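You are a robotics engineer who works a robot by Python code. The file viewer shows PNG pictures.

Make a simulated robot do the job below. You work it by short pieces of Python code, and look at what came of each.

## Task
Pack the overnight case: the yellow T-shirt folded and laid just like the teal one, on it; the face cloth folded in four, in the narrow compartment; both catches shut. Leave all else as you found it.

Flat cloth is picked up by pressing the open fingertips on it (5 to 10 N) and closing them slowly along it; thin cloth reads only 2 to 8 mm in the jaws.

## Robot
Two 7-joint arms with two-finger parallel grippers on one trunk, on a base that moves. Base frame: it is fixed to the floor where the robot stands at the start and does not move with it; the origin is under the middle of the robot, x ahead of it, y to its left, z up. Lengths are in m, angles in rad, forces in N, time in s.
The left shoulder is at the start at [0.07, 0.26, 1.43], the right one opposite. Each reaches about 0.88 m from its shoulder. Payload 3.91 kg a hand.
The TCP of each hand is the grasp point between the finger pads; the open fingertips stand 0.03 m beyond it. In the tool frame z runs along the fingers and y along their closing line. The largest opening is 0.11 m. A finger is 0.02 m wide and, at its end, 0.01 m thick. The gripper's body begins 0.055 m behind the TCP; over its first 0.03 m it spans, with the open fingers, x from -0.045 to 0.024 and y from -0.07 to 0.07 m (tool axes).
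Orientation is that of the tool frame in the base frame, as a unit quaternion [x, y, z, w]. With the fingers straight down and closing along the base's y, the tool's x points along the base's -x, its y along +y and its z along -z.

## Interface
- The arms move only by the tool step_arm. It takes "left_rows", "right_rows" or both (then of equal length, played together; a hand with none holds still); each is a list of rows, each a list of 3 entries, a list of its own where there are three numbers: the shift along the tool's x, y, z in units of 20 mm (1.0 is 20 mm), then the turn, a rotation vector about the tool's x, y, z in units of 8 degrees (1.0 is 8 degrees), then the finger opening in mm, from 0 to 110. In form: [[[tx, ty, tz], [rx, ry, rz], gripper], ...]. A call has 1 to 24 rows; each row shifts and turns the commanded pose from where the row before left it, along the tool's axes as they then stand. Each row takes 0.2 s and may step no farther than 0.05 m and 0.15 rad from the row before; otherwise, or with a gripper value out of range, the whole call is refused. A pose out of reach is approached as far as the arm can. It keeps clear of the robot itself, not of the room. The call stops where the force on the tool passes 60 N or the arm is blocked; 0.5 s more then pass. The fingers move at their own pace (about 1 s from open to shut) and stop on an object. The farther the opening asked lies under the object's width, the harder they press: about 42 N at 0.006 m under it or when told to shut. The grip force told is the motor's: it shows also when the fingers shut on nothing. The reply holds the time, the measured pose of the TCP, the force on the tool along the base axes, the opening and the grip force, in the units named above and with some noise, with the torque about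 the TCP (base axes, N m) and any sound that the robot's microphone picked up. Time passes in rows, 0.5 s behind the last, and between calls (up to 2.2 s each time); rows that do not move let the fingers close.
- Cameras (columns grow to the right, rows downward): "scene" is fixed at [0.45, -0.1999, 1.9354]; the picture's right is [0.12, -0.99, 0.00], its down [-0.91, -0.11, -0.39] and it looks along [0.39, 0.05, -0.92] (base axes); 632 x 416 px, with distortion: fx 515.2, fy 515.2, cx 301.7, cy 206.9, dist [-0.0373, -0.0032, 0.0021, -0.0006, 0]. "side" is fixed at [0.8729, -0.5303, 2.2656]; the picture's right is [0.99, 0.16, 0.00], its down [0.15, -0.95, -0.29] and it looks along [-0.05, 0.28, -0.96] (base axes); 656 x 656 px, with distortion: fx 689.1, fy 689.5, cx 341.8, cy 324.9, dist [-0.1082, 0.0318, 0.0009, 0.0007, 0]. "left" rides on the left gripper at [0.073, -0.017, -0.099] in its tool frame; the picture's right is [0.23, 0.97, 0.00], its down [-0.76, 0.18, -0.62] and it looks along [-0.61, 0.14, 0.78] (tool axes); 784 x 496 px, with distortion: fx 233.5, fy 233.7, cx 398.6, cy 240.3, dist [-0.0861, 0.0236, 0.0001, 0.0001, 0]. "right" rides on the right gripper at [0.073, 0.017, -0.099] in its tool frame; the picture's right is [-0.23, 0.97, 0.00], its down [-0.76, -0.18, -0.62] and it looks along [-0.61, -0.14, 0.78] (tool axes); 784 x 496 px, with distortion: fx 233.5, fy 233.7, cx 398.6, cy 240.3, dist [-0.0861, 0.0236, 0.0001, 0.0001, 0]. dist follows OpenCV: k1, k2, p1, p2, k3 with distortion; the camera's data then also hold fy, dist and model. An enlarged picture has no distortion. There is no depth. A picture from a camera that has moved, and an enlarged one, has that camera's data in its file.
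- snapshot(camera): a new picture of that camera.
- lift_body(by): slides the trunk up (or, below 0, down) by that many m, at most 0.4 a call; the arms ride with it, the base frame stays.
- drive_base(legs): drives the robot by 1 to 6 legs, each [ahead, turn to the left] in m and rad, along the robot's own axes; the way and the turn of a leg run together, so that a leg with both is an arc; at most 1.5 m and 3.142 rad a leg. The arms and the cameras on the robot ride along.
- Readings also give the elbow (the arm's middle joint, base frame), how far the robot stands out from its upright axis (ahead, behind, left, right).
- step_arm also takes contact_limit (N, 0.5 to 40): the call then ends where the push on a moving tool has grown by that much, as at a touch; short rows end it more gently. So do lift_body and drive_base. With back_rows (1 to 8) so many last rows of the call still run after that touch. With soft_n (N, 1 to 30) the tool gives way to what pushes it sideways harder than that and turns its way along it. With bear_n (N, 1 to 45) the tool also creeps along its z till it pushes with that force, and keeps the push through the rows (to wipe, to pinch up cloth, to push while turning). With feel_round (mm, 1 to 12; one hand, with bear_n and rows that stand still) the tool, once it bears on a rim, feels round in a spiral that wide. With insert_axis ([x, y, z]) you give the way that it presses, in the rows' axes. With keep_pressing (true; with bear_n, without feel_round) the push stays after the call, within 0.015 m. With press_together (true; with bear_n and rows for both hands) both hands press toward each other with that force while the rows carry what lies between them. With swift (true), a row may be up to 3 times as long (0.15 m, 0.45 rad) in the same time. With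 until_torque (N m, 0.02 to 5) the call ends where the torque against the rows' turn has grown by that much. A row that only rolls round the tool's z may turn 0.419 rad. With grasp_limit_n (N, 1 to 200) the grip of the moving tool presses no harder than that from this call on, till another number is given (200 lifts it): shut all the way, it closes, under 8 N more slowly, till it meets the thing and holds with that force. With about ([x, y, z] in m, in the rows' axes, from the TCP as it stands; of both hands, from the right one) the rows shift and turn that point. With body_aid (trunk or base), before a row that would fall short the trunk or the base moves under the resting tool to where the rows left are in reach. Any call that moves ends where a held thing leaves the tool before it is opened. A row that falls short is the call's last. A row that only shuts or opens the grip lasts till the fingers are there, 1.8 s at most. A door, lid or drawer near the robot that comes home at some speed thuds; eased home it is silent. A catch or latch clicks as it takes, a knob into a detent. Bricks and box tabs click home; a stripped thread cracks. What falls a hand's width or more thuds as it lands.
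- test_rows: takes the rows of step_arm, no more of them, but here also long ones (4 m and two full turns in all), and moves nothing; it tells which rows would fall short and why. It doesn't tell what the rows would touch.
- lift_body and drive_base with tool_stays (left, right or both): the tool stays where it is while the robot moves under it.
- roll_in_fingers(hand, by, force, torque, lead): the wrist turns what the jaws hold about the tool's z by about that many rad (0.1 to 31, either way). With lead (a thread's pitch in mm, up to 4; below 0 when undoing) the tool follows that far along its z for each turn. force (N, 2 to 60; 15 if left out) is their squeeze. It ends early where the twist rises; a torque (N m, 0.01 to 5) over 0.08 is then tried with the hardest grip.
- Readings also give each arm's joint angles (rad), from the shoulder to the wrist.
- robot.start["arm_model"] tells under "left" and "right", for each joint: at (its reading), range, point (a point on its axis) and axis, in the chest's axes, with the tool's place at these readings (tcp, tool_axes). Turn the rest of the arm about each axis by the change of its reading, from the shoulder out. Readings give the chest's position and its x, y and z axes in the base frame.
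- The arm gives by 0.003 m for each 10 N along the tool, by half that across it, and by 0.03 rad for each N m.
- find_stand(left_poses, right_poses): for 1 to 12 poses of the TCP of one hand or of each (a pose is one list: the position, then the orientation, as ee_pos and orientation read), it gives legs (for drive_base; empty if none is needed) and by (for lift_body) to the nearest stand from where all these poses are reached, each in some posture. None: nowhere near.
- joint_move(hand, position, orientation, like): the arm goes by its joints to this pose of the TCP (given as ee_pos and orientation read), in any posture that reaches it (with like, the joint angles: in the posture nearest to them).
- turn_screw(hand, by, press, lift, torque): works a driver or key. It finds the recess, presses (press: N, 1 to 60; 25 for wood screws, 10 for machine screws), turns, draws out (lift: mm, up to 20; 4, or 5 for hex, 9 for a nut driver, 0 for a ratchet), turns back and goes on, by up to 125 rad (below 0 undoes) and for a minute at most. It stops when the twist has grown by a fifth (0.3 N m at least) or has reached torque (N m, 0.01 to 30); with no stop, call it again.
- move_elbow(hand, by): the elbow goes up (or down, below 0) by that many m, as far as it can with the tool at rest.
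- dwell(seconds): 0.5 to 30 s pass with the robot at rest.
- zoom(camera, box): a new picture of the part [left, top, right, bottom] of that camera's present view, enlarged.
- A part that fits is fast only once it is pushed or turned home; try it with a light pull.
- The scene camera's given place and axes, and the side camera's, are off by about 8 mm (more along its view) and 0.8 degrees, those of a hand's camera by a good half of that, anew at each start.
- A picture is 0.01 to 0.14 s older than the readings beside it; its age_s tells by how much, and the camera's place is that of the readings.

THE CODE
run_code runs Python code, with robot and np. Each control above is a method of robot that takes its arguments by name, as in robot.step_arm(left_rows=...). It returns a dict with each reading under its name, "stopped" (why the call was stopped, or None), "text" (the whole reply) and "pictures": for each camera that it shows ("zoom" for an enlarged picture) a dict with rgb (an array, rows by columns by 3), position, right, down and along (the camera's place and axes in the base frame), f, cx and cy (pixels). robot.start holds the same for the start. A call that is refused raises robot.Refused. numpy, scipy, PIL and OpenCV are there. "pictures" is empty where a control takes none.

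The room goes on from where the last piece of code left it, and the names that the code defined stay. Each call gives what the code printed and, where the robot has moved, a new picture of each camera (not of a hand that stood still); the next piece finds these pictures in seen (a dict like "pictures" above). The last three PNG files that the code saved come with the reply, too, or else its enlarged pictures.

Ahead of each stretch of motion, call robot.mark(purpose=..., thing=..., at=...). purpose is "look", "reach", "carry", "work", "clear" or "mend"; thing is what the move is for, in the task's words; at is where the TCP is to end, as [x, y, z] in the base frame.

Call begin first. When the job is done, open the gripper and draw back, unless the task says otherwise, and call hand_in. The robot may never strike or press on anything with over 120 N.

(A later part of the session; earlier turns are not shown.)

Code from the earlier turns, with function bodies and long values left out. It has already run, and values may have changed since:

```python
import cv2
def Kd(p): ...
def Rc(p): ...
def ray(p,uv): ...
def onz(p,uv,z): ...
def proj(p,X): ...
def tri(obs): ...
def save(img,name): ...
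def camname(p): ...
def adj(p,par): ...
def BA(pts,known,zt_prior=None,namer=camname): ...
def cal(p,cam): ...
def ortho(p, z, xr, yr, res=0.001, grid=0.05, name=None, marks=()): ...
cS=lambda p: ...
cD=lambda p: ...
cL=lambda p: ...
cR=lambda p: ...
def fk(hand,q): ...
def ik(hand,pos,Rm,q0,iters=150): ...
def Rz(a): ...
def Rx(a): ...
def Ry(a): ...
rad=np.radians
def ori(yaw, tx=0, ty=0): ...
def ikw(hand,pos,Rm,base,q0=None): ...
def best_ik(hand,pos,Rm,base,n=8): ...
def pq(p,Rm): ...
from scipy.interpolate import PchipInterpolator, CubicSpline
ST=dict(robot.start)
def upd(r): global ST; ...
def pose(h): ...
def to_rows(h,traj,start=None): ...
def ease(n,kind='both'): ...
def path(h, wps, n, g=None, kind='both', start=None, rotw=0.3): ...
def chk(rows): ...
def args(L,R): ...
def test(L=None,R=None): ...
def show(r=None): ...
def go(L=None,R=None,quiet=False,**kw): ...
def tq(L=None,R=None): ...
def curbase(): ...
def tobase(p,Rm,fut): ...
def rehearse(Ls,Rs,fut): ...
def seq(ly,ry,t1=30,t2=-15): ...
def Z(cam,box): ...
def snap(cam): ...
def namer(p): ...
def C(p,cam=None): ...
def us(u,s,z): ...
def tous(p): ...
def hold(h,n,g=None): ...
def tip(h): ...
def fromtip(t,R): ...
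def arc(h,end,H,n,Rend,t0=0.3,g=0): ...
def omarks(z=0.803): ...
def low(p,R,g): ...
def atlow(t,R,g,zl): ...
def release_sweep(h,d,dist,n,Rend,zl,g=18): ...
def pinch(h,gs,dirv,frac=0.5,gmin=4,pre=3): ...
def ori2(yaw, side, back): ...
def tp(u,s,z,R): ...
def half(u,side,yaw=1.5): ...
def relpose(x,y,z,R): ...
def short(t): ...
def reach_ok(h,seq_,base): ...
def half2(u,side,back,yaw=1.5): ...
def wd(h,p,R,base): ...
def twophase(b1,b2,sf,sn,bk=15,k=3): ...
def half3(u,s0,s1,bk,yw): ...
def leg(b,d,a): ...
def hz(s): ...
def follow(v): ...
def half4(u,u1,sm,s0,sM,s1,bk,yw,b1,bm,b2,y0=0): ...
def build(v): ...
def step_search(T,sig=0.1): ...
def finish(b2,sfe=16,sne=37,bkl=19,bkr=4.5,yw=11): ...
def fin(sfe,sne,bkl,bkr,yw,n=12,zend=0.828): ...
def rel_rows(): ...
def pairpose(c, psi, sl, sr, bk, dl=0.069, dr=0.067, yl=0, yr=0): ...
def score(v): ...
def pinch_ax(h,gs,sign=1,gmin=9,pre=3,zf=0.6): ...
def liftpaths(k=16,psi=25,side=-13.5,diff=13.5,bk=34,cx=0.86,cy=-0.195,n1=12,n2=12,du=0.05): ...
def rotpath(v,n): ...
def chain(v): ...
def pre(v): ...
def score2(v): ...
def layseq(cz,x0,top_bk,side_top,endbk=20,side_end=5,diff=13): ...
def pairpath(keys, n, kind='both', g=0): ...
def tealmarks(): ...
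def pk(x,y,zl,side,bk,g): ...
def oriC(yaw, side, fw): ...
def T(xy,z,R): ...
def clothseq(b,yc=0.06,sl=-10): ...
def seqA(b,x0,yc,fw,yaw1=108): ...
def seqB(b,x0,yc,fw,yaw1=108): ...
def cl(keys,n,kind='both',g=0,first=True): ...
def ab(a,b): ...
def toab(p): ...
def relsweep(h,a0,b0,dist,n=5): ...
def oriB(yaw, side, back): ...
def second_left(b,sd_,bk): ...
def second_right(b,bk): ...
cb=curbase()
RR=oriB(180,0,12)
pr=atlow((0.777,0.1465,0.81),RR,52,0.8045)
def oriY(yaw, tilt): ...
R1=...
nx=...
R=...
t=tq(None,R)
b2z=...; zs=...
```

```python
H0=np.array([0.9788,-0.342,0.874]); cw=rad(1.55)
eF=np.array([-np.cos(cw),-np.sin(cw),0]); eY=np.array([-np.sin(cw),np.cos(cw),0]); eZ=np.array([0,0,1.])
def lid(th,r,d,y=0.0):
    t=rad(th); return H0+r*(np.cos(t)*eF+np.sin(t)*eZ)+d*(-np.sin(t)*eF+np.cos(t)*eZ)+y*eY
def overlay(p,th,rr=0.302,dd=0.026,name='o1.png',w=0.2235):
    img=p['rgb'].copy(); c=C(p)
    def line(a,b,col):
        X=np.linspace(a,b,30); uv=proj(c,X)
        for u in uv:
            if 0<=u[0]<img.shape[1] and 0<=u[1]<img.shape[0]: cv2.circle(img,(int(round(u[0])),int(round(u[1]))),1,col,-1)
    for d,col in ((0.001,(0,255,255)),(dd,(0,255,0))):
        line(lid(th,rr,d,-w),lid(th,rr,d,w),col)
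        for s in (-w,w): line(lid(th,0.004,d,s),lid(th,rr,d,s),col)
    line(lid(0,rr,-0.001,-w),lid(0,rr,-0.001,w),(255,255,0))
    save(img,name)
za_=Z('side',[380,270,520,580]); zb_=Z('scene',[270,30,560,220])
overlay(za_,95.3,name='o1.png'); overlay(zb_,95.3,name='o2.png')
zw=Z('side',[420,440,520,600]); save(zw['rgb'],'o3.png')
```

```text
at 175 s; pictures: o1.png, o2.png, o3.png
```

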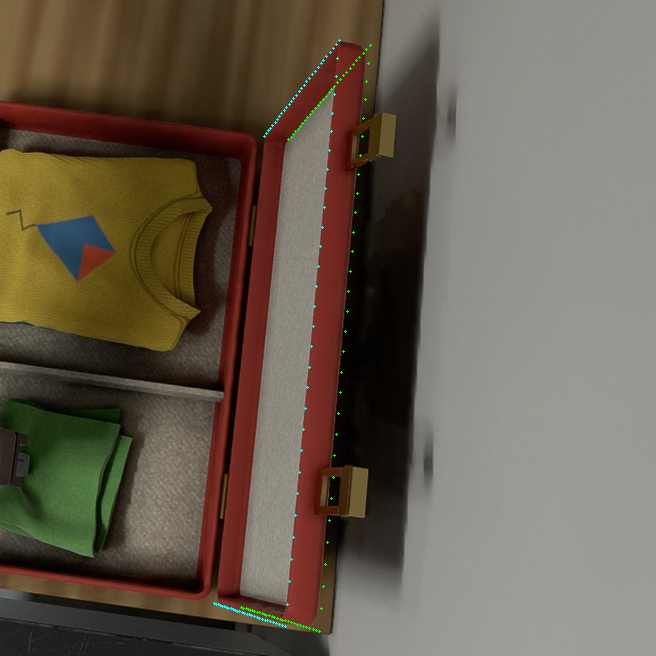

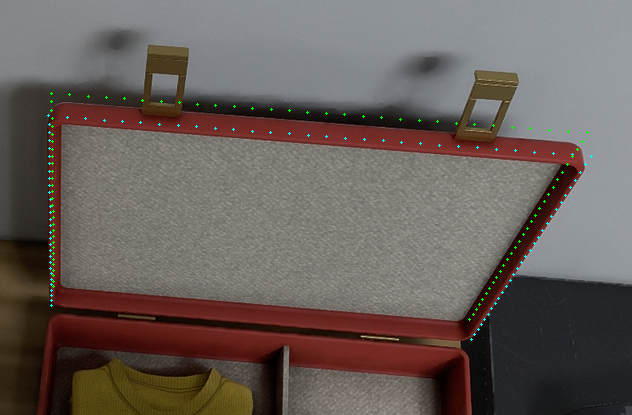

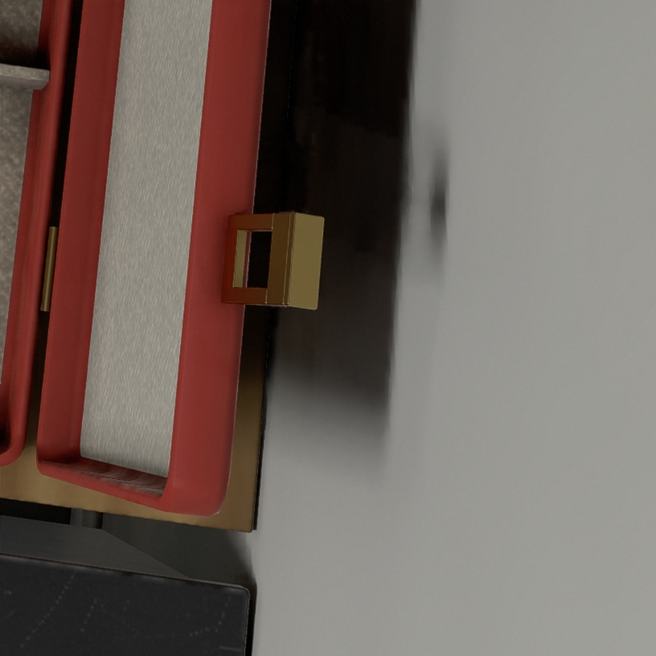

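```python
print(pose('right'), tip('right'))
print(ST.keys())
```

```text
(array([ 0.769 , -0.472 ,  0.8558]), array([[ 0.0359, -0.9051,  0.4236],
       [-0.9993, -0.0304,  0.0198],
       [-0.0051, -0.424 , -0.9056]])) [ 0.7817 -0.4714  0.8286]
dict_keys(['stopped', 'text', 'time_s', 'left_ee_pos', 'left_orientation', 'left_force', 'left_moment', 'left_width', 'left_gripper_force', 'left_joint angles', 'left_elbow', 'right_ee_pos', 'right_orientation', 'right_force', 'right_moment', 'right_width', 'right_gripper_force', 'right_joint angles', 'right_elbow', 'trunk travel left (down, up)', 'robot x, y, heading', 'stands out', 'chest position', 'chest axes', 'pictures', 'arm_model', "left joints allow a turn about the tool's z of", "right joints allow a turn about the tool's z of", 'left_mean force', 'right_mean force', 'cut short'])
at 175 s; pictures: none, as the robot has not moved
```

```python
ps=snap('side'); pc=snap('scene'); pr=snap('right')
save(ps['rgb'],'a_side.png'); save(pc['rgb'],'a_scene.png'); save(pr['rgb'],'a_right.png')
show(ST)
```

```text
t 174.6 stopped None base [0.3054, 0.1181, 0.166] chest z 1.3488
  left [0.571, 0.4194, 0.9341] z [ 0.57  0.01 -0.82] y [-0.82 -0.01 -0.57] F [-0.1, 0.0, 0.1] w 0.0398 gf 0.1 elb [0.208, 0.585, 1.05] q [-0.38, 0.637, -0.337, 2.475, -0.368, -1.29, 2.513]
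  right [0.769, -0.472, 0.8558] z [ 0.42  0.02 -0.91] y [-0.91 -0.03 -0.42] F [-0.6, -0.8, -0.8] w 0.009 gf 40.7 elb [0.5359, -0.484, 1.299] q [1.031, 1.45, -2.072, 1.511, -0.099, -0.093, 0.187]
  > right joints allow a turn about the tool's z of: [2.793, -3.142]
at 175 s; pictures: a_side.png, a_scene.png, a_right.png
```

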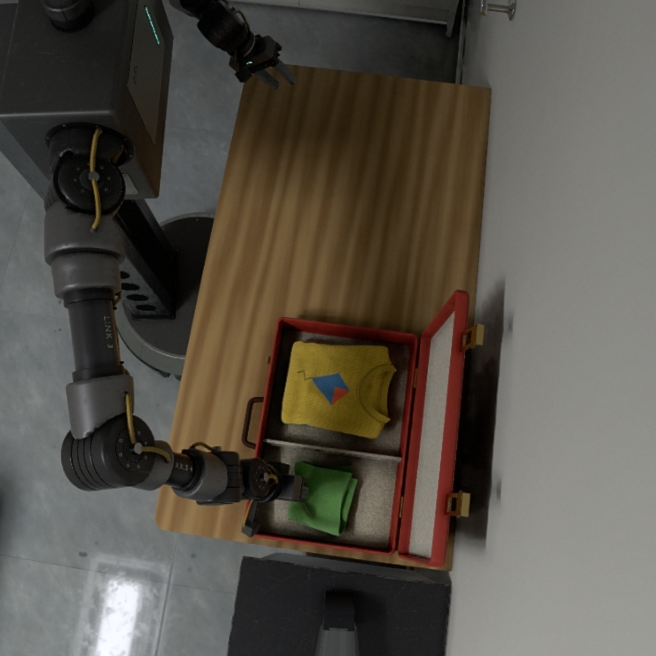

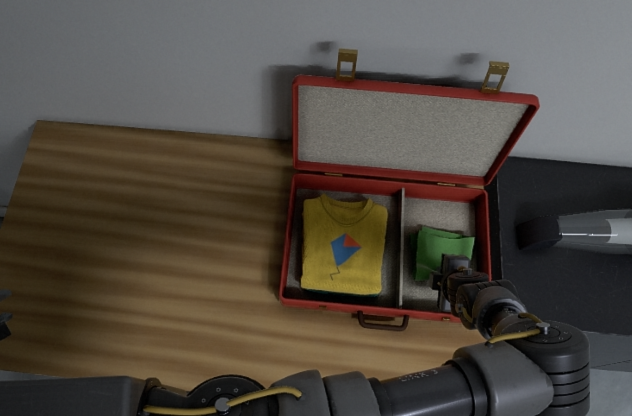

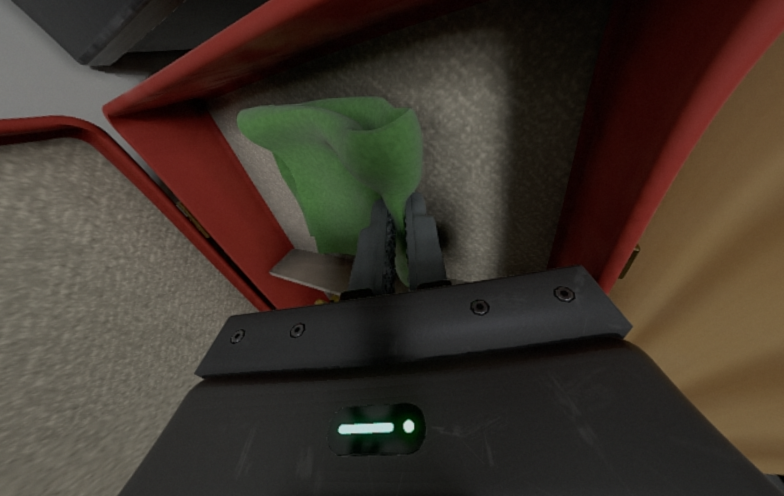

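```python
z=Z('side',[240,430,420,570]); save(z['rgb'],'z1.png')
z2=Z('right',[200,60,500,310]); save(z2['rgb'],'z2.png')
ortho(C(z),0.815,(0.66,1.0),(-0.6,-0.35),0.0005,name='z3.png')
print(H0,eF,eY,eZ)
```

```text
[ 0.9788 -0.342   0.874 ] [-0.9996 -0.027   0.    ] [-0.027   0.9996  0.    ] [0. 0. 1.]
at 175 s; pictures: z1.png, z2.png, z3.png
```

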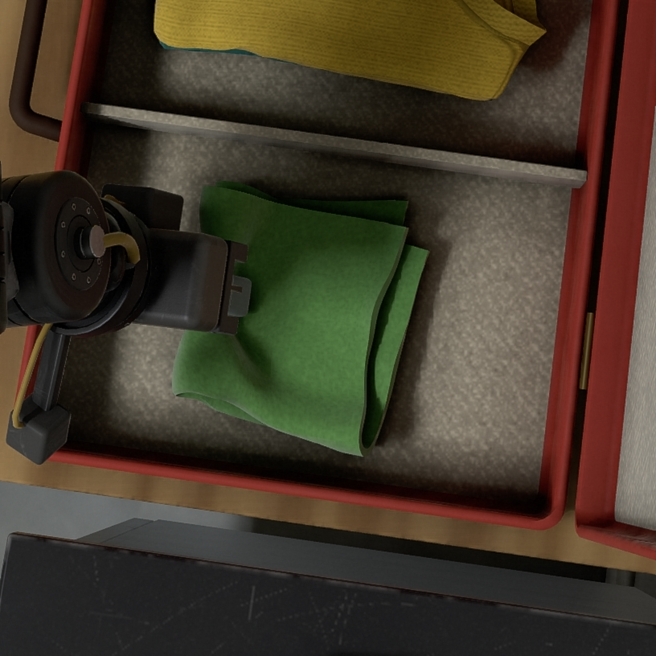

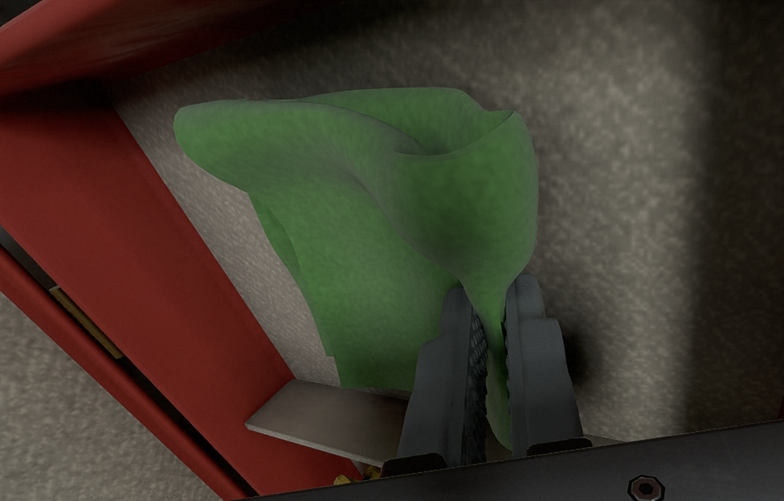

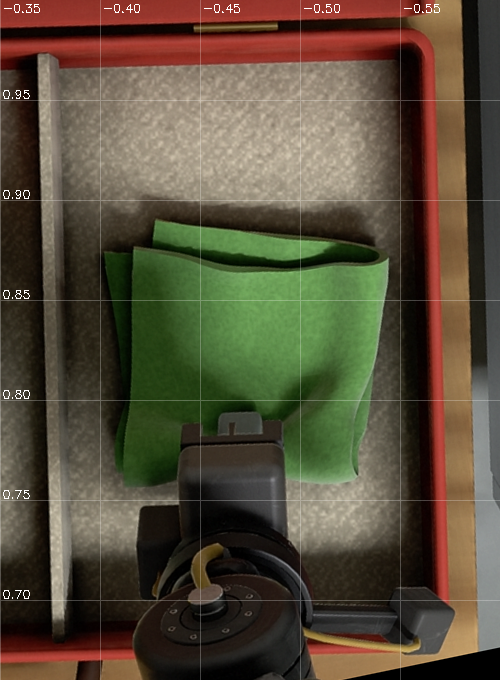

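```python
p0,R0=pose('right')
def corner(p,R): 
    c=[p-0.055*R[:,2]+sy*0.07*R[:,1] for sy in(-1,1)]
    return min(c,key=lambda a:a[2])
tr=[]
tr.append((p0,R0,24))
for (tx,tilt,zl,g) in [(0.780,22,0.824,24),(0.775,18,0.823,24),(0.767,14,0.822,24),(0.758,10,0.822,24),(0.749,7,0.822,24),(0.742,5,0.824,24),(0.738,4,0.834,24),(0.737,4,0.852,24),(0.738,6,0.878,26),(0.741,10,0.908,28),(0.746,15,0.938,30),(0.752,20,0.962,32)]:
    R=oriY(92,tilt); tr.append(atlow((tx,-0.4715,0.83),R,g,zl))
for p,R,g in tr: print(p.round(4),corner(p,R).round(4),round(low(p,R,g),4))
print(chk(to_rows('right',tr)), short(tq(None,tr)))
```

```text
[ 0.769  -0.472   0.8558] [ 0.6823 -0.4752  0.8759] 0.8201
[ 0.7688 -0.4719  0.8593] [ 0.6833 -0.4749  0.8841] 0.824
[ 0.7657 -0.4718  0.8577] [ 0.6822 -0.4747  0.8884] 0.823
[ 0.7597 -0.4718  0.8559] [ 0.6786 -0.4746  0.8924] 0.822
[ 0.7528 -0.4717  0.855 ] [ 0.6744 -0.4744  0.897 ] 0.822
[ 0.7453 -0.4716  0.8542] [ 0.6692 -0.4743  0.9003] 0.822
[ 0.7394 -0.4716  0.8556] [ 0.6649 -0.4742  0.9043] 0.824
[ 0.7359 -0.4716  0.8653] [ 0.6623 -0.4741  0.9153] 0.834
[ 0.7349 -0.4716  0.8833] [ 0.6613 -0.4741  0.9333] 0.852
[ 0.7349 -0.4716  0.91  ] [ 0.6595 -0.4742  0.9574] 0.878
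[ 0.7358 -0.4717  0.9414] [ 0.6574 -0.4744  0.9834] 0.908
[ 0.7382 -0.4718  0.9729] [ 0.6564 -0.4746  1.0079] 0.938
[ 0.7417 -0.4719  0.9984] [ 0.6572 -0.4748  1.0261] 0.962
(np.float64(0.032), np.float64(0.087)) OK
at 175 s; pictures: scene, side
```

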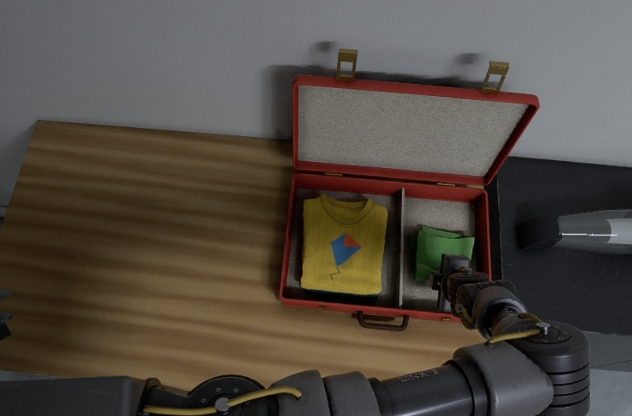

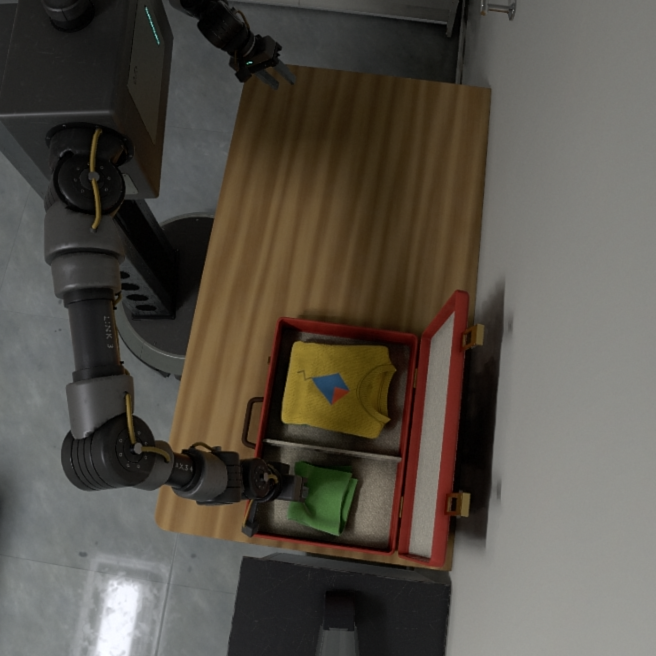

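```python
robot.mark(purpose='clear',thing='face cloth',at=[float(x) for x in tr[-1][0]])
r=go(None,tr)
z=Z('side',[240,430,420,570]); save(z['rgb'],'z1.png')
ortho(C(z),0.815,(0.66,1.0),(-0.6,-0.35),0.0005,name='z3.png')
```

```text
t 177.9 stopped None base [0.3054, 0.1181, 0.166] chest z 1.3477
  left [0.5709, 0.4196, 0.9345] z [ 0.58  0.01 -0.82] y [-0.82 -0.01 -0.58] F [-0.3, 0.0, 0.0] w 0.0398 gf 0.1 elb [0.21, 0.589, 1.05] q [-0.372, 0.649, -0.351, 2.478, -0.361, -1.295, 2.524]
  right [0.7413, -0.4714, 0.9988] z [ 0.35  0.01 -0.94] y [-0.94 -0.03 -0.35] F [-0.8, -0.6, -0.8] w 0.032 gf 0.0 elb [0.437, -0.506, 1.342] q [1.484, 1.77, -1.892, 1.826, -0.822, -0.14, 0.136]
  > right joints allow a turn about the tool's z of: [2.793, -3.142]
at 178 s; pictures: scene, right, side, z1.png, z3.png
```

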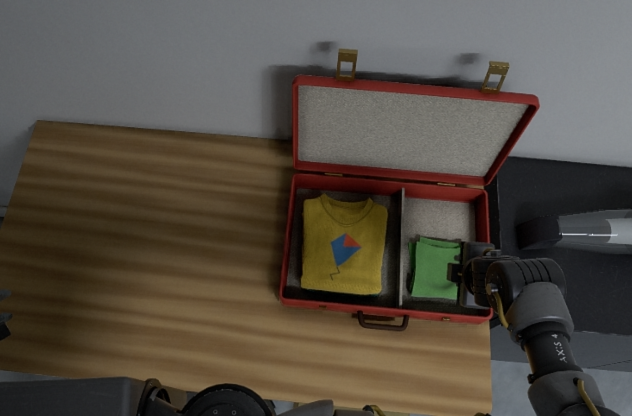

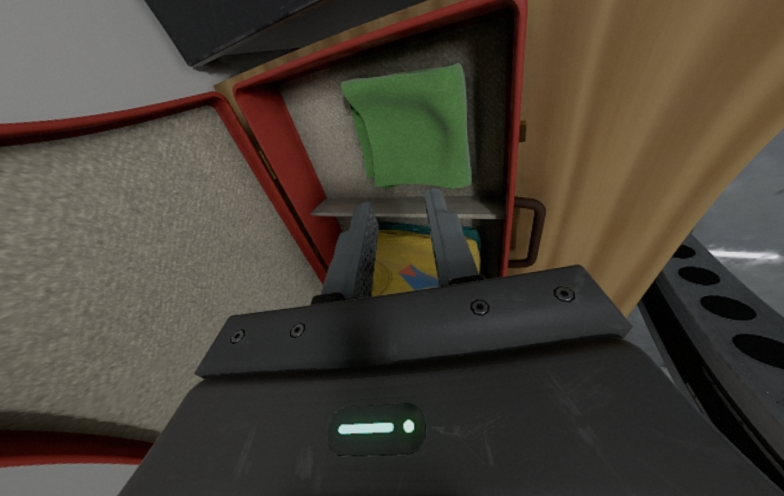

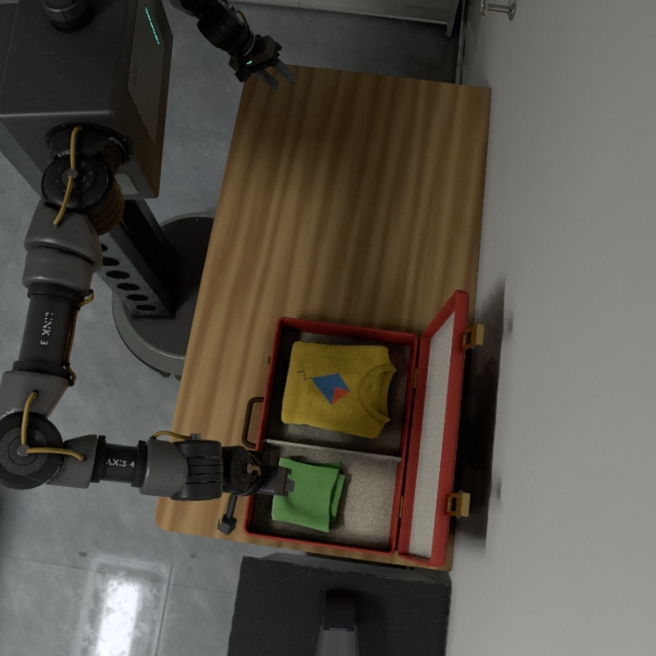

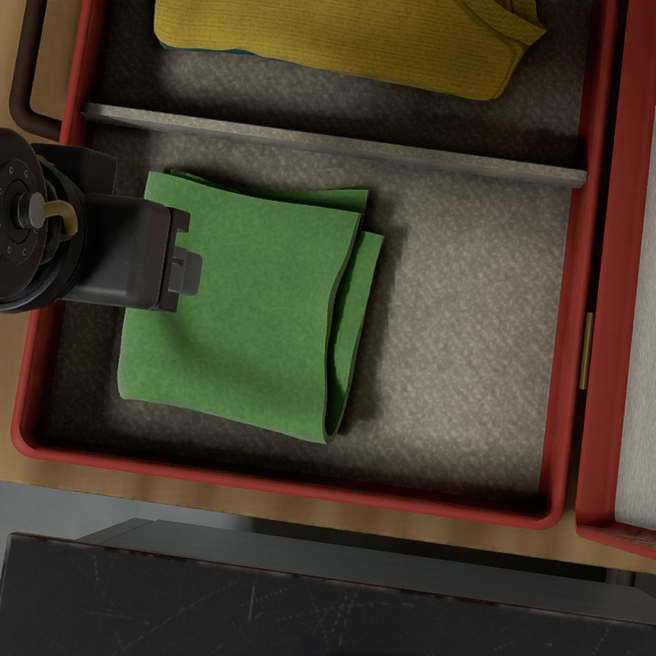

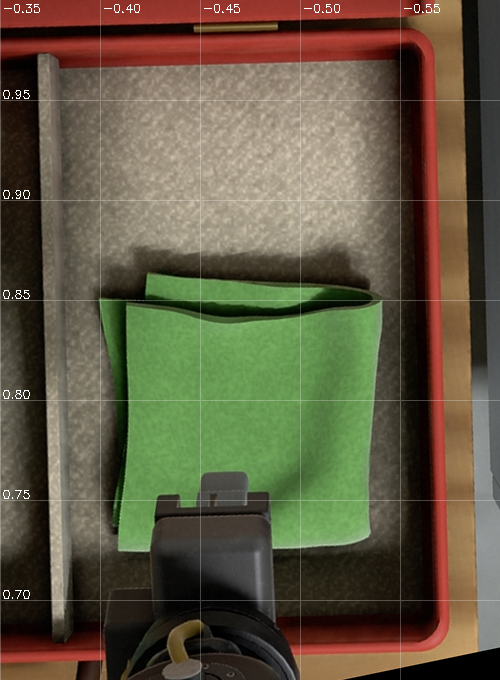

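```python
z=Z('right',[300,30,560,310]); save(z['rgb'],'z1.png')
z=Z('scene',[270,160,510,340]); save(z['rgb'],'z2.png')
z=Z('scene',[300,30,550,130]); save(z['rgb'],'z3.png')
```

```text
at 178 s; pictures: z1.png, z2.png, z3.png
```

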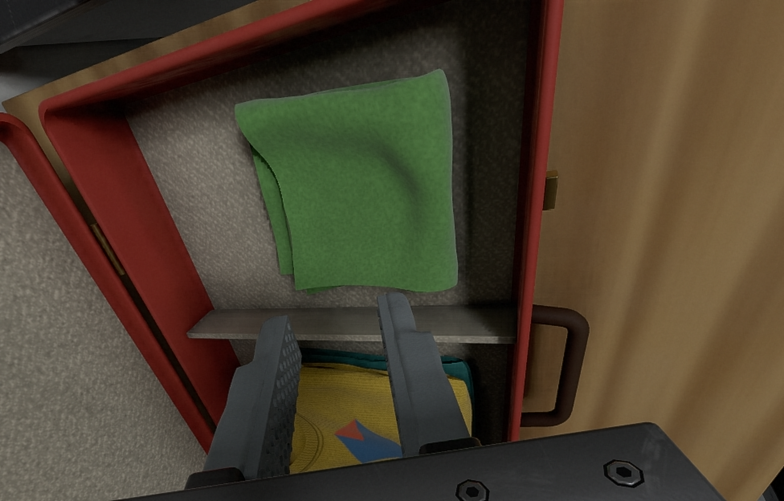

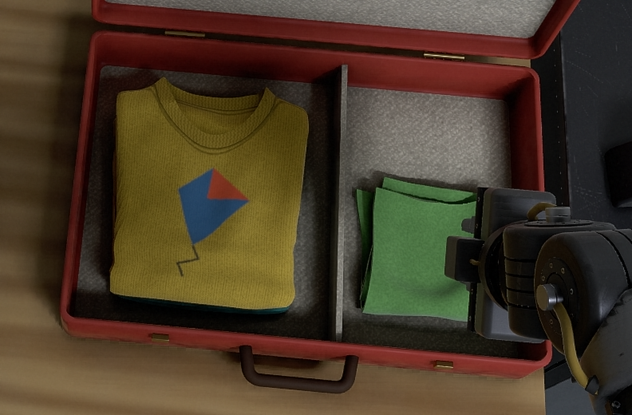

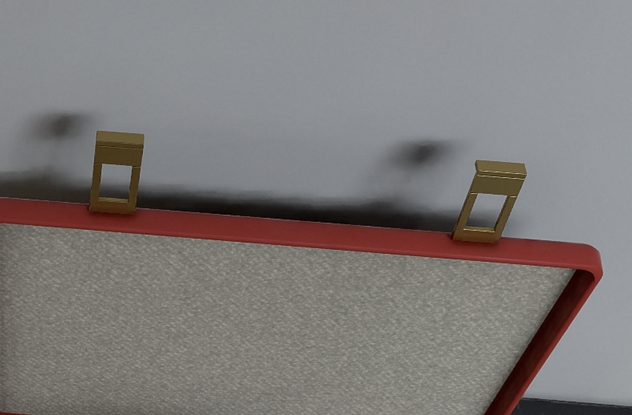

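```python
zs=Z('side',[240,430,420,570]); zr=Z('right',[300,30,560,310]); zc=Z('scene',[270,160,510,340])
for nm,a,b in [('far -y',(328,442),(236,104)),('near -y',(122,397),(443,70)),('near +y',(149,172),(456,289)),('far +y top',(361,212),(296,290)),('far +y low',(383,234),(281,274))]:
    print(nm,*[np.round(x,4) for x in tri([(C(zs),a),(C(zr),b)])])
for nm,a,b in [('near +y',(149,172),(363,312)),('far +y top',(361,212),(376,187)),('far +y low',(383,234),(384,177)),('mid',(370,190),(357,189))]:
    print(nm,*[np.round(x,4) for x in tri([(C(zs),a),(C(zc),b)])])
z=Z('right',[330,50,490,200]); img=np.clip((z['rgb'].astype(float))*1.6,0,255).astype(np.uint8); save(img,'z1.png')
z=Z('side',[265,445,365,545]); img=np.clip((z['rgb'].astype(float))*1.4,0,255).astype(np.uint8); save(img,'z2.png')
```

```text
far -y [ 0.8515 -0.54    0.8358] [0.0004 0.0004]
near -y [ 0.7329 -0.5339  0.8141] [0.0006 0.0006]
near +y [ 0.7255 -0.4104  0.8278] [0.0009 0.0009]
far +y top [ 0.8492 -0.4137  0.8321] [0.0002 0.0002]
far +y low [ 0.8636 -0.4236  0.8238] [0.0003 0.0003]
near +y [ 0.7251 -0.4099  0.8164] [0.0001 0.0001]
far +y top [ 0.8487 -0.4146  0.8317] [0.0009 0.0009]
far +y low [ 0.863  -0.4239  0.8238] [0.0007 0.0007]
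mid [ 0.8516 -0.3997  0.8114] [0.0007 0.0007]
at 178 s; pictures: z1.png, z2.png
```

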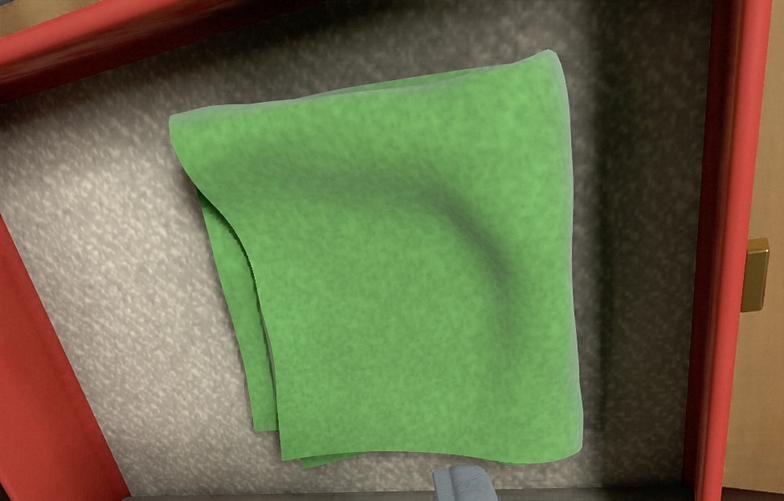

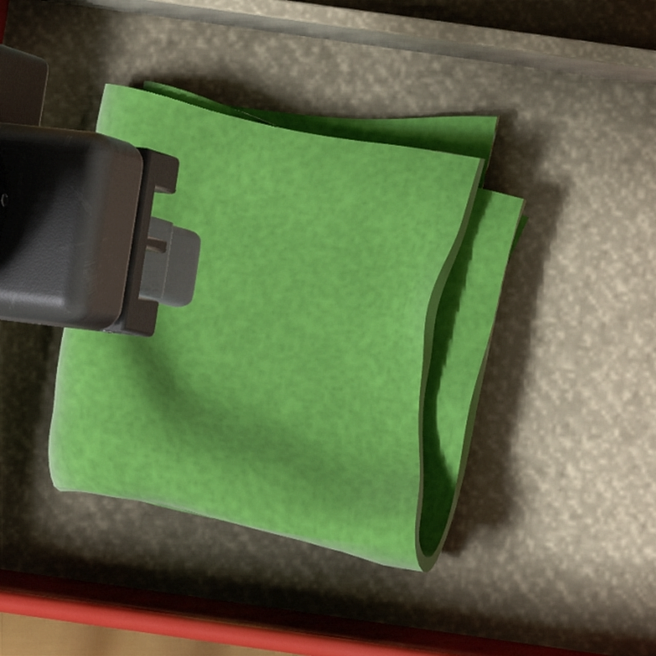

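```python
RL,DL,YAW=0.298,0.0235,91.55
def handax(al):
    R=oriY(YAW,al); return R,R[:,2],-R[:,1]   # R, along fingers, toward far/upper finger
def cage(th,al,g,w,sB=0.020,sA=0.019,yl=0.0):
    # w=1: far finger on top edge B; w=0: near finger under rim A
    R,u,v=handax(al)
    A=lid(th,RL,0.0,yl); B=lid(th,RL,DL,yl)
    tB=B+sB*u-v*g/2000; tA=A+sA*u+v*g/2000
    t=w*tB+(1-w)*tA
    return (fromtip(t,R),R,g)
R,u,v=handax(25); print(u.round(3),v.round(3))
pc,Rc_,_=cage(95.3,25,44,1.0)
Mid=lid(95.3,RL,DL/2); pin=fromtip(Mid+0.025*u,R); print(pc.round(4),pin.round(4),Mid.round(4))
pre=pin-0.065*u
p0,R0=pose('right')
tr=path('right',[((0.80,-0.43,1.14),oriY(YAW,23)),((0.91,-0.365,1.235),oriY(YAW,25)),(pre,R)],14,g=list(np.linspace(34,56,14)))
print(pre.round(4),chk(to_rows('right',tr)),short(tq(None,tr)))
arc=[]
ths=np.linspace(95.3,5,19)
for th in ths:
    al=np.interp(th,[5,40,95.3],[60,52,25]); w=np.clip((th-55)/30,0,1)
    arc.append(cage(th,al,44,w))
print(short(tq(None,[tr[5],tr[9],tr[-1],(pin,R,50)]+arc)))
for a,th in zip(arc,ths): print(round(th,1),a[0].round(4))
```

```text
[ 0.422  0.011 -0.906] [0.906 0.025 0.423]
[ 1.0056 -0.3413  1.1683] [ 1.0159 -0.341   1.1742] [ 1.018  -0.3409  1.1696]
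[ 0.9884 -0.3417  1.2331] (np.float64(0.04), np.float64(0.01)) OK
OK
95.3 [ 1.0056 -0.3413  1.1683]
90.3 [ 0.9796 -0.342   1.1706]
85.3 [ 0.9536 -0.3427  1.1706]
80.2 [ 0.9297 -0.3433  1.1716]
75.2 [ 0.906  -0.344   1.1703]
70.2 [ 0.8826 -0.3446  1.1666]
65.2 [ 0.8597 -0.3452  1.1606]
60.2 [ 0.8376 -0.3458  1.1523]
55.2 [ 0.8165 -0.3464  1.1418]
50.2 [ 0.7949 -0.347   1.1264]
45.1 [ 0.7746 -0.3475  1.1091]
40.1 [ 0.7559 -0.348   1.0901]
35.1 [ 0.7395 -0.3485  1.0696]
30.1 [ 0.725  -0.3489  1.0477]
25.1 [ 0.7124 -0.3492  1.0246]
20.0 [ 0.7019 -0.3495  1.0006]
15.0 [ 0.6936 -0.3497  0.9758]
10.0 [ 0.6874 -0.3499  0.9504]
5.0 [ 0.6835 -0.35    0.9245]
at 178 s; pictures: scene, side
```

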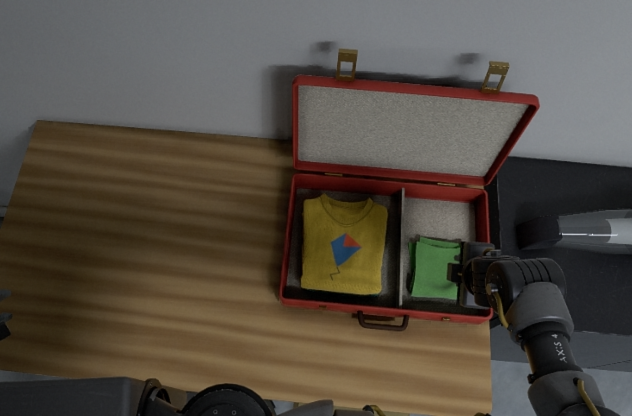

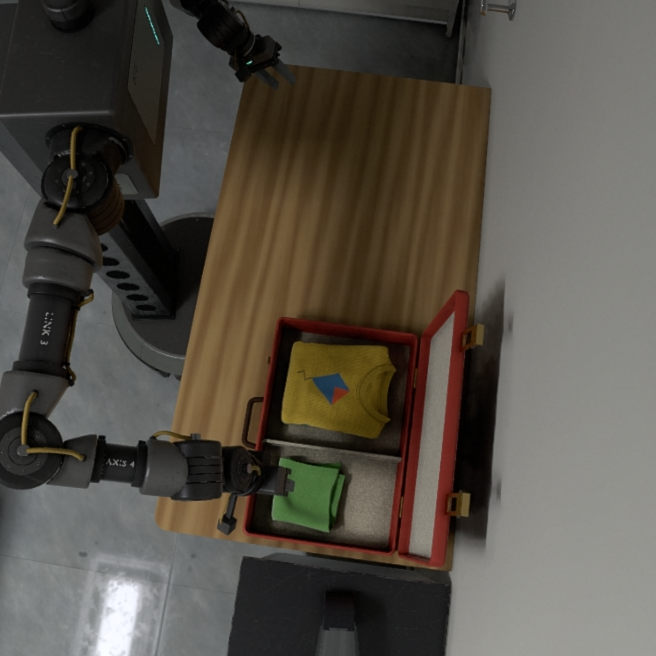

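```python
robot.mark(purpose='reach',thing='lid of the overnight case',at=[float(x) for x in pin])
r=go(None,tr)
pr=snap('right'); overlay(pr,95.3,RL,DL,'o1.png')
z=Z('right',[280,120,520,340]); overlay(z,95.3,RL,DL,'o2.png')
```

```text
t 184.8 stopped None base [0.3054, 0.1181, 0.166] chest z 1.3484
  left [0.571, 0.4195, 0.9341] z [ 0.57  0.01 -0.82] y [-0.82 -0.02 -0.57] F [-0.5, -0.2, 0.0] w 0.0398 gf 0.0 elb [0.208, 0.586, 1.05] q [-0.379, 0.642, -0.342, 2.477, -0.358, -1.292, 2.51]
  right [0.9884, -0.3409, 1.2322] z [ 0.42  0.01 -0.91] y [-0.91 -0.03 -0.42] F [-0.8, -0.8, -1.0] w 0.057 gf 0.1 elb [0.643, -0.377, 1.525] q [-0.677, 2.26, 0.367, 1.484, -0.791, 0.305, 0.689]
  > right joints allow a turn about the tool's z of: [2.443, -4.014]
at 185 s; pictures: scene, right, side, o1.png, o2.png
```

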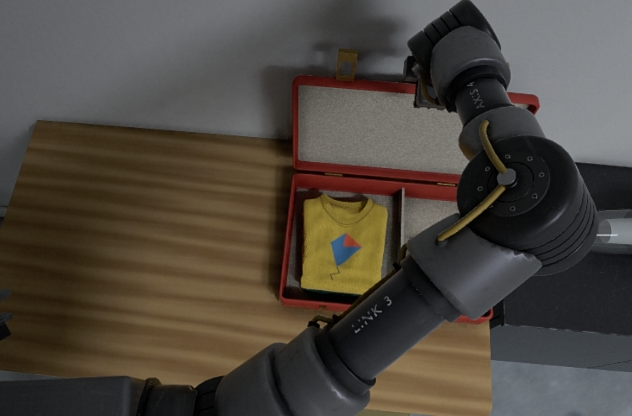

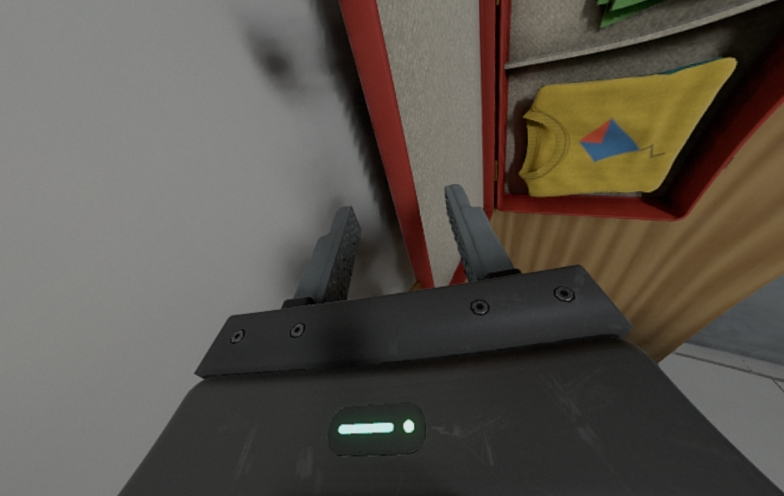

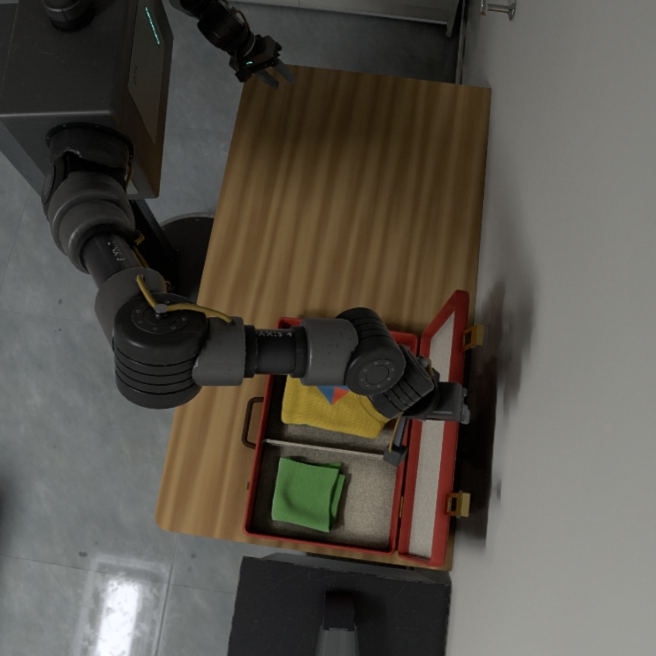

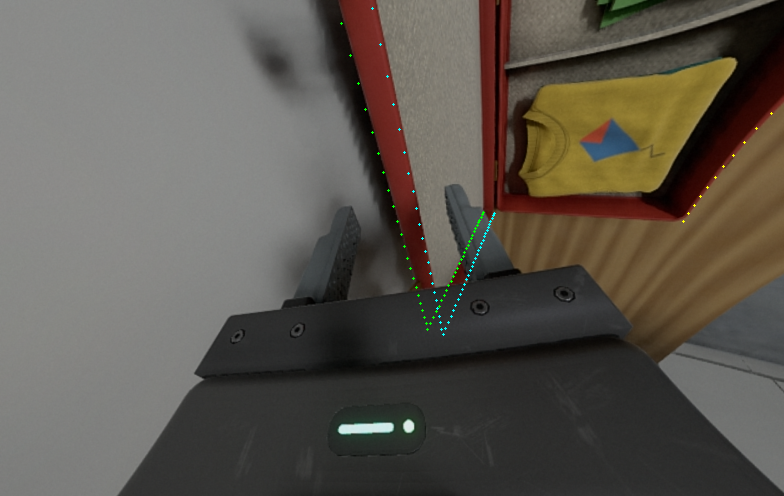

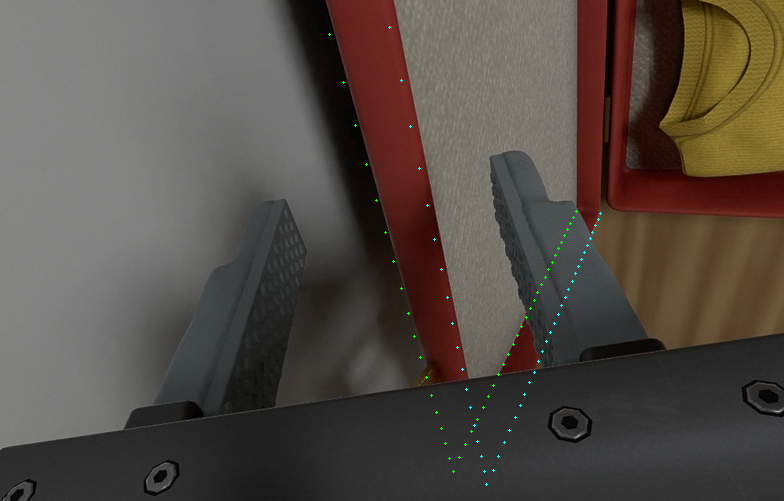

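```python
R25=oriY(YAW,25)
p0,_=pose('right')
tin=[(p0+(pin-p0)*s,R25,g) for s,g in [(0.25,56),(0.6,54),(0.88,50),(1.0,46)]]
robot.mark(purpose='reach',thing='lid of the overnight case',at=[float(x) for x in pin])
def al_of(th): return float(PchipInterpolator([3,40,95.3],[60,50,25])(th))
ths=95.3+(8-95.3)*ease(21,'both')
arc=[cage(95.3,25,44,1.0)]+[cage(th,al_of(th),44,np.clip((th-55)/30,0,1)) for th in ths]
print(short(tq(None,tin+arc[:20])), short(tq(None,[tin[-1]]+arc)))
print(chk(to_rows('right',tin+arc)))
r=go(None,tin)
F0=np.array(r['right_force'])
if r['stopped'] is None and np.linalg.norm(F0)<5:
    robot.mark(purpose='work',thing='lid of the overnight case',at=[float(x) for x in arc[-1][0]])
    r=go(None,arc)
```

```text
OK OK
(np.float64(0.027), np.float64(0.039))
t 186.0 stopped None base [0.3054, 0.1181, 0.166] chest z 1.3485
  left [0.5711, 0.4194, 0.9341] z [ 0.57  0.01 -0.82] y [-0.82 -0.01 -0.57] F [0.0, -0.2, 0.1] w 0.0398 gf 0.0 elb [0.208, 0.586, 1.05] q [-0.379, 0.642, -0.342, 2.477, -0.358, -1.292, 2.51]
  right [1.0163, -0.3417, 1.1739] z [ 0.43  0.01 -0.9 ] y [-0.9  -0.02 -0.43] F [-1.0, -0.6, -0.9] w 0.0457 gf 0.1 elb [0.675, -0.368, 1.491] q [-0.866, 2.274, 0.4, 1.391, -0.665, 0.269, 0.698]
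  > right joints allow a turn about the tool's z of: [2.443, -4.014]
t 190.8 stopped None base [0.3054, 0.1181, 0.166] chest z 1.3485
  left [0.5708, 0.4192, 0.9342] z [ 0.57  0.01 -0.82] y [-0.82 -0.01 -0.57] F [-0.3, 0.0, 0.2] w 0.0398 gf 0.0 elb [0.209, 0.587, 1.05] q [-0.377, 0.641, -0.339, 2.477, -0.374, -1.292, 2.522]
  right [0.6846, -0.3503, 0.9406] z [ 0.86  0.02 -0.52] y [-0.52 -0.02 -0.86] F [-2.5, -3.5, -3.9] w 0.0431 gf 0.4 elb [0.252, -0.249, 1.03] q [-0.578, 0.18, 0.929, 2.093, -0.871, -0.347, -0.927]
  > right joints allow a turn about the tool's z of: [4.014, -2.094]
at 191 s; pictures: scene, right, side
```

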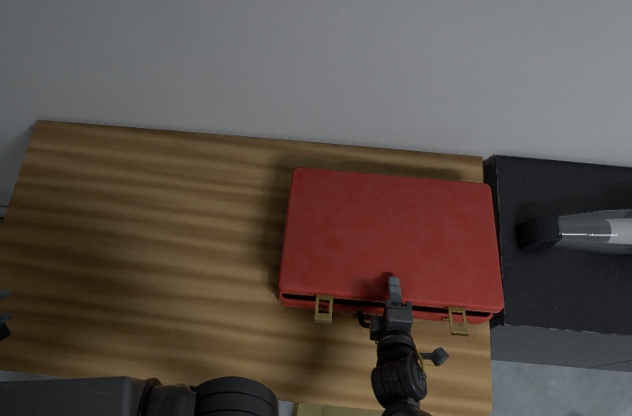

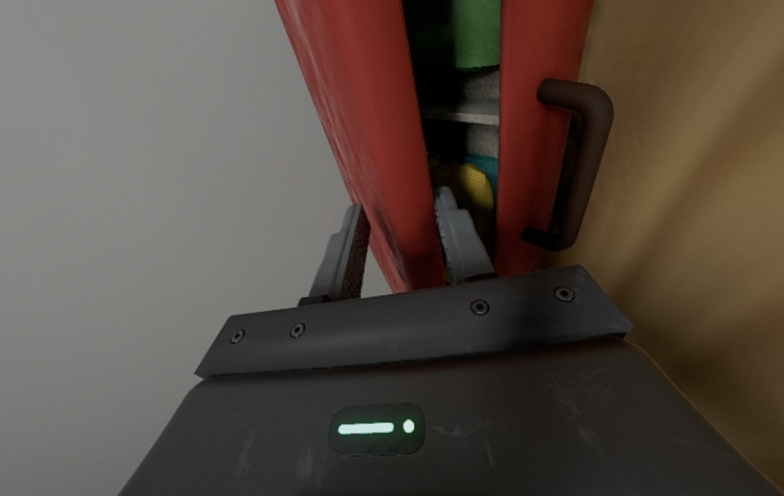

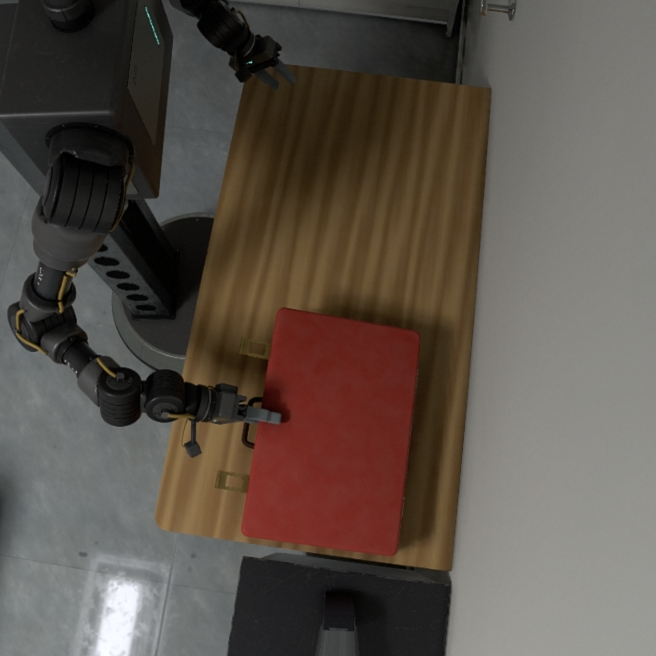

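```python
z=Z('right',[330,60,630,310]); overlay(z,8,RL,DL,'o2.png')
zb=np.clip(z['rgb'].astype(float)*1.7,0,255).astype(np.uint8); save(zb,'z1.png')
zs=Z('side',[200,320,330,510]); save(np.clip(zs['rgb'].astype(float)*1.5,0,255).astype(np.uint8),'z2.png')
print(ST['text'])
```

```text
time_s: 190.8
left_ee_pos: [0.5708, 0.4192, 0.9342]
left_orientation: [0.68, -0.669, 0.21, -0.215]
left_force: [-0.3, 0.0, 0.2]
left_moment: [0.0, -0.02, -0.01]
left_width: 0.0398
left_gripper_force: 0.0
left_joint angles: [-0.377, 0.641, -0.339, 2.477, -0.374, -1.292, 2.522]
left_elbow: [0.209, 0.587, 1.05]
right_ee_pos: [0.6846, -0.3503, 0.9406]
right_orientation: [0.625, -0.606, 0.344, -0.351]
right_force: [-2.5, -3.5, -3.9]
right_moment: [0.16, -0.37, 0.29]
right_width: 0.0431
right_gripper_force: 0.4
right_joint angles: [-0.578, 0.18, 0.929, 2.093, -0.871, -0.347, -0.927]
right_elbow: [0.252, -0.249, 1.03]
right joints allow a turn about the tool's z of: [4.014, -2.094]
trunk travel left (down, up): [-0.859, 0.081]
robot x, y, heading: [0.3054, 0.1181, 0.166]
stands out: [0.36, 0.28, 0.56, 0.61]
chest position: [0.306, 0.1175, 1.3485]
chest axes: [[0.9856, 0.1691, 0.0001], [-0.1691, 0.9856, 0.0003], [-0.0001, -0.0004, 1.0]]
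at 191 s; pictures: o2.png, z1.png, z2.png
```

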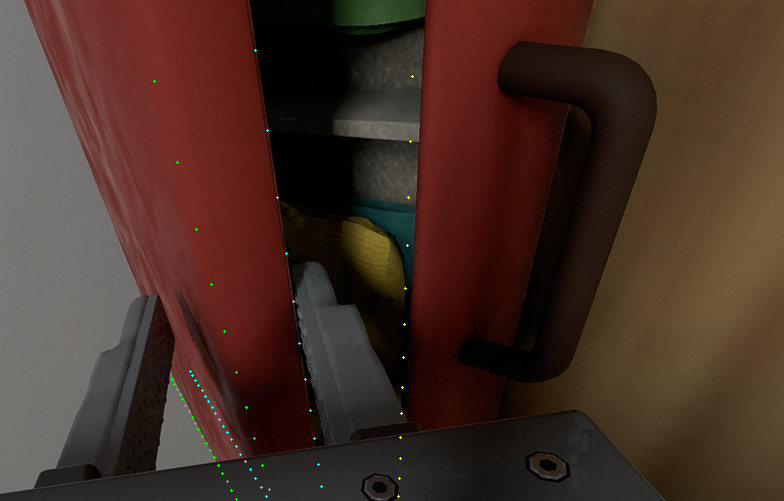

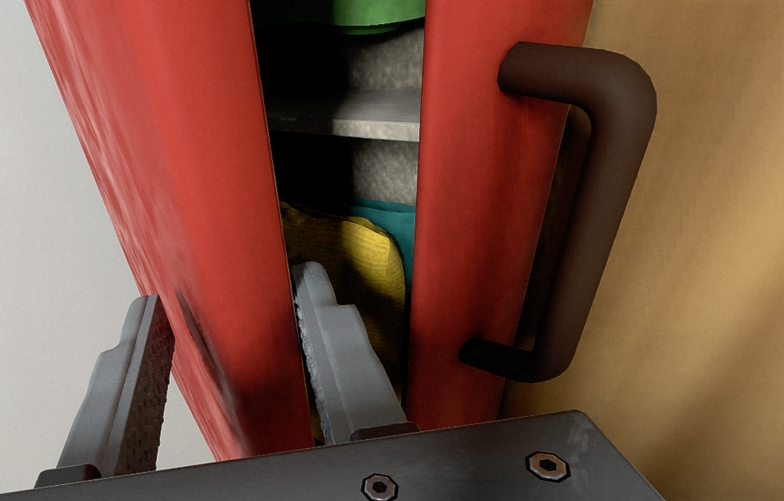

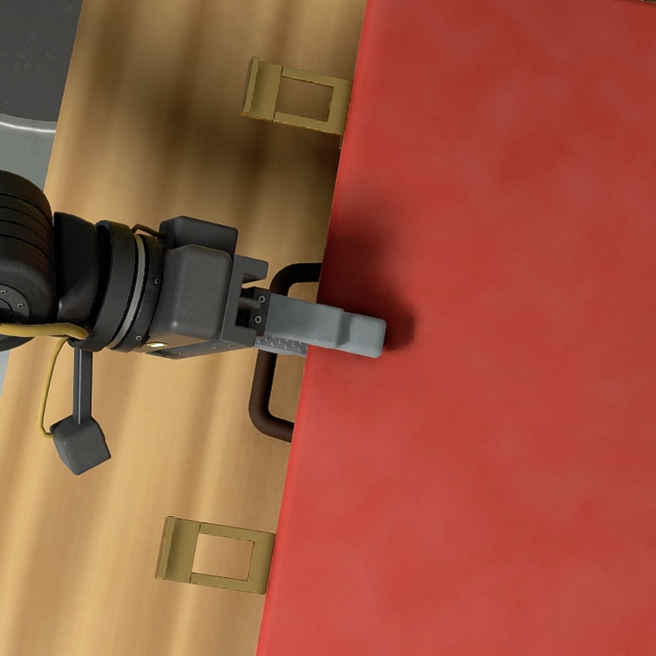

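```python
def bytin(x,z,al,g,y=-0.3503):
    R,u,v=handax(al); t=np.array([x,y,z])+v*g/2000
    return (fromtip(t,R),R,g)
p0,R0=pose('right'); print('t_in now',(p0+0.03*R0[:,2]+R0[:,1]*0.022).round(4))
tr=[bytin(x,z,al,g) for x,z,al,g in [(0.6965,0.902,58,44),(0.693,0.8955,57,44),(0.6895,0.8895,56,44),(0.687,0.8855,55,44),(0.685,0.8828,54,44),(0.6835,0.8808,53,44),(0.682,0.879,52,44),(0.6805,0.8775,51,44),(0.6785,0.8762,50,44),(0.675,0.8755,49,44),(0.669,0.877,48,44),(0.660,0.884,46,44),(0.650,0.897,43,40),(0.642,0.912,40,34),(0.637,0.924,37,28)]]
print(chk(to_rows('right',tr)),short(tq(None,tr)))
robot.mark(purpose='work',thing='lid of the overnight case',at=[float(x) for x in tr[9][0]])
r=go(None,tr)
zs=Z('side',[195,320,325,510]); save(np.clip(zs['rgb'].astype(float)*1.5,0,255).astype(np.uint8),'z2.png')
zc=Z('scene',[290,270,500,370]); save(np.clip(zc['rgb'].astype(float)*1.7,0,255).astype(np.uint8),'z1.png')
```

```text
t_in now [ 0.6989 -0.3501  0.9063]
(np.float64(0.016), np.float64(0.052)) OK
t 194.4 stopped None base [0.3054, 0.1181, 0.166] chest z 1.3488
  left [0.5709, 0.4194, 0.9341] z [ 0.57  0.01 -0.82] y [-0.82 -0.02 -0.57] F [-0.3, 0.0, 0.3] w 0.0398 gf 0.1 elb [0.208, 0.585, 1.05] q [-0.379, 0.637, -0.335, 2.475, -0.375, -1.29, 2.52]
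  right [0.631, -0.3507, 0.9572] z [ 0.6   0.02 -0.8 ] y [-0.8  -0.02 -0.6 ] F [-1.2, -1.1, -1.7] w 0.0278 gf 0.0 elb [0.244, -0.355, 1.101] q [-0.764, 0.478, 0.918, 2.292, -1.182, -0.559, -0.312]
  > right joints allow a turn about the tool's z of: [3.316, -2.618]
  > heard: thud
at 194 s; pictures: scene, right, side, z2.png, z1.png
```

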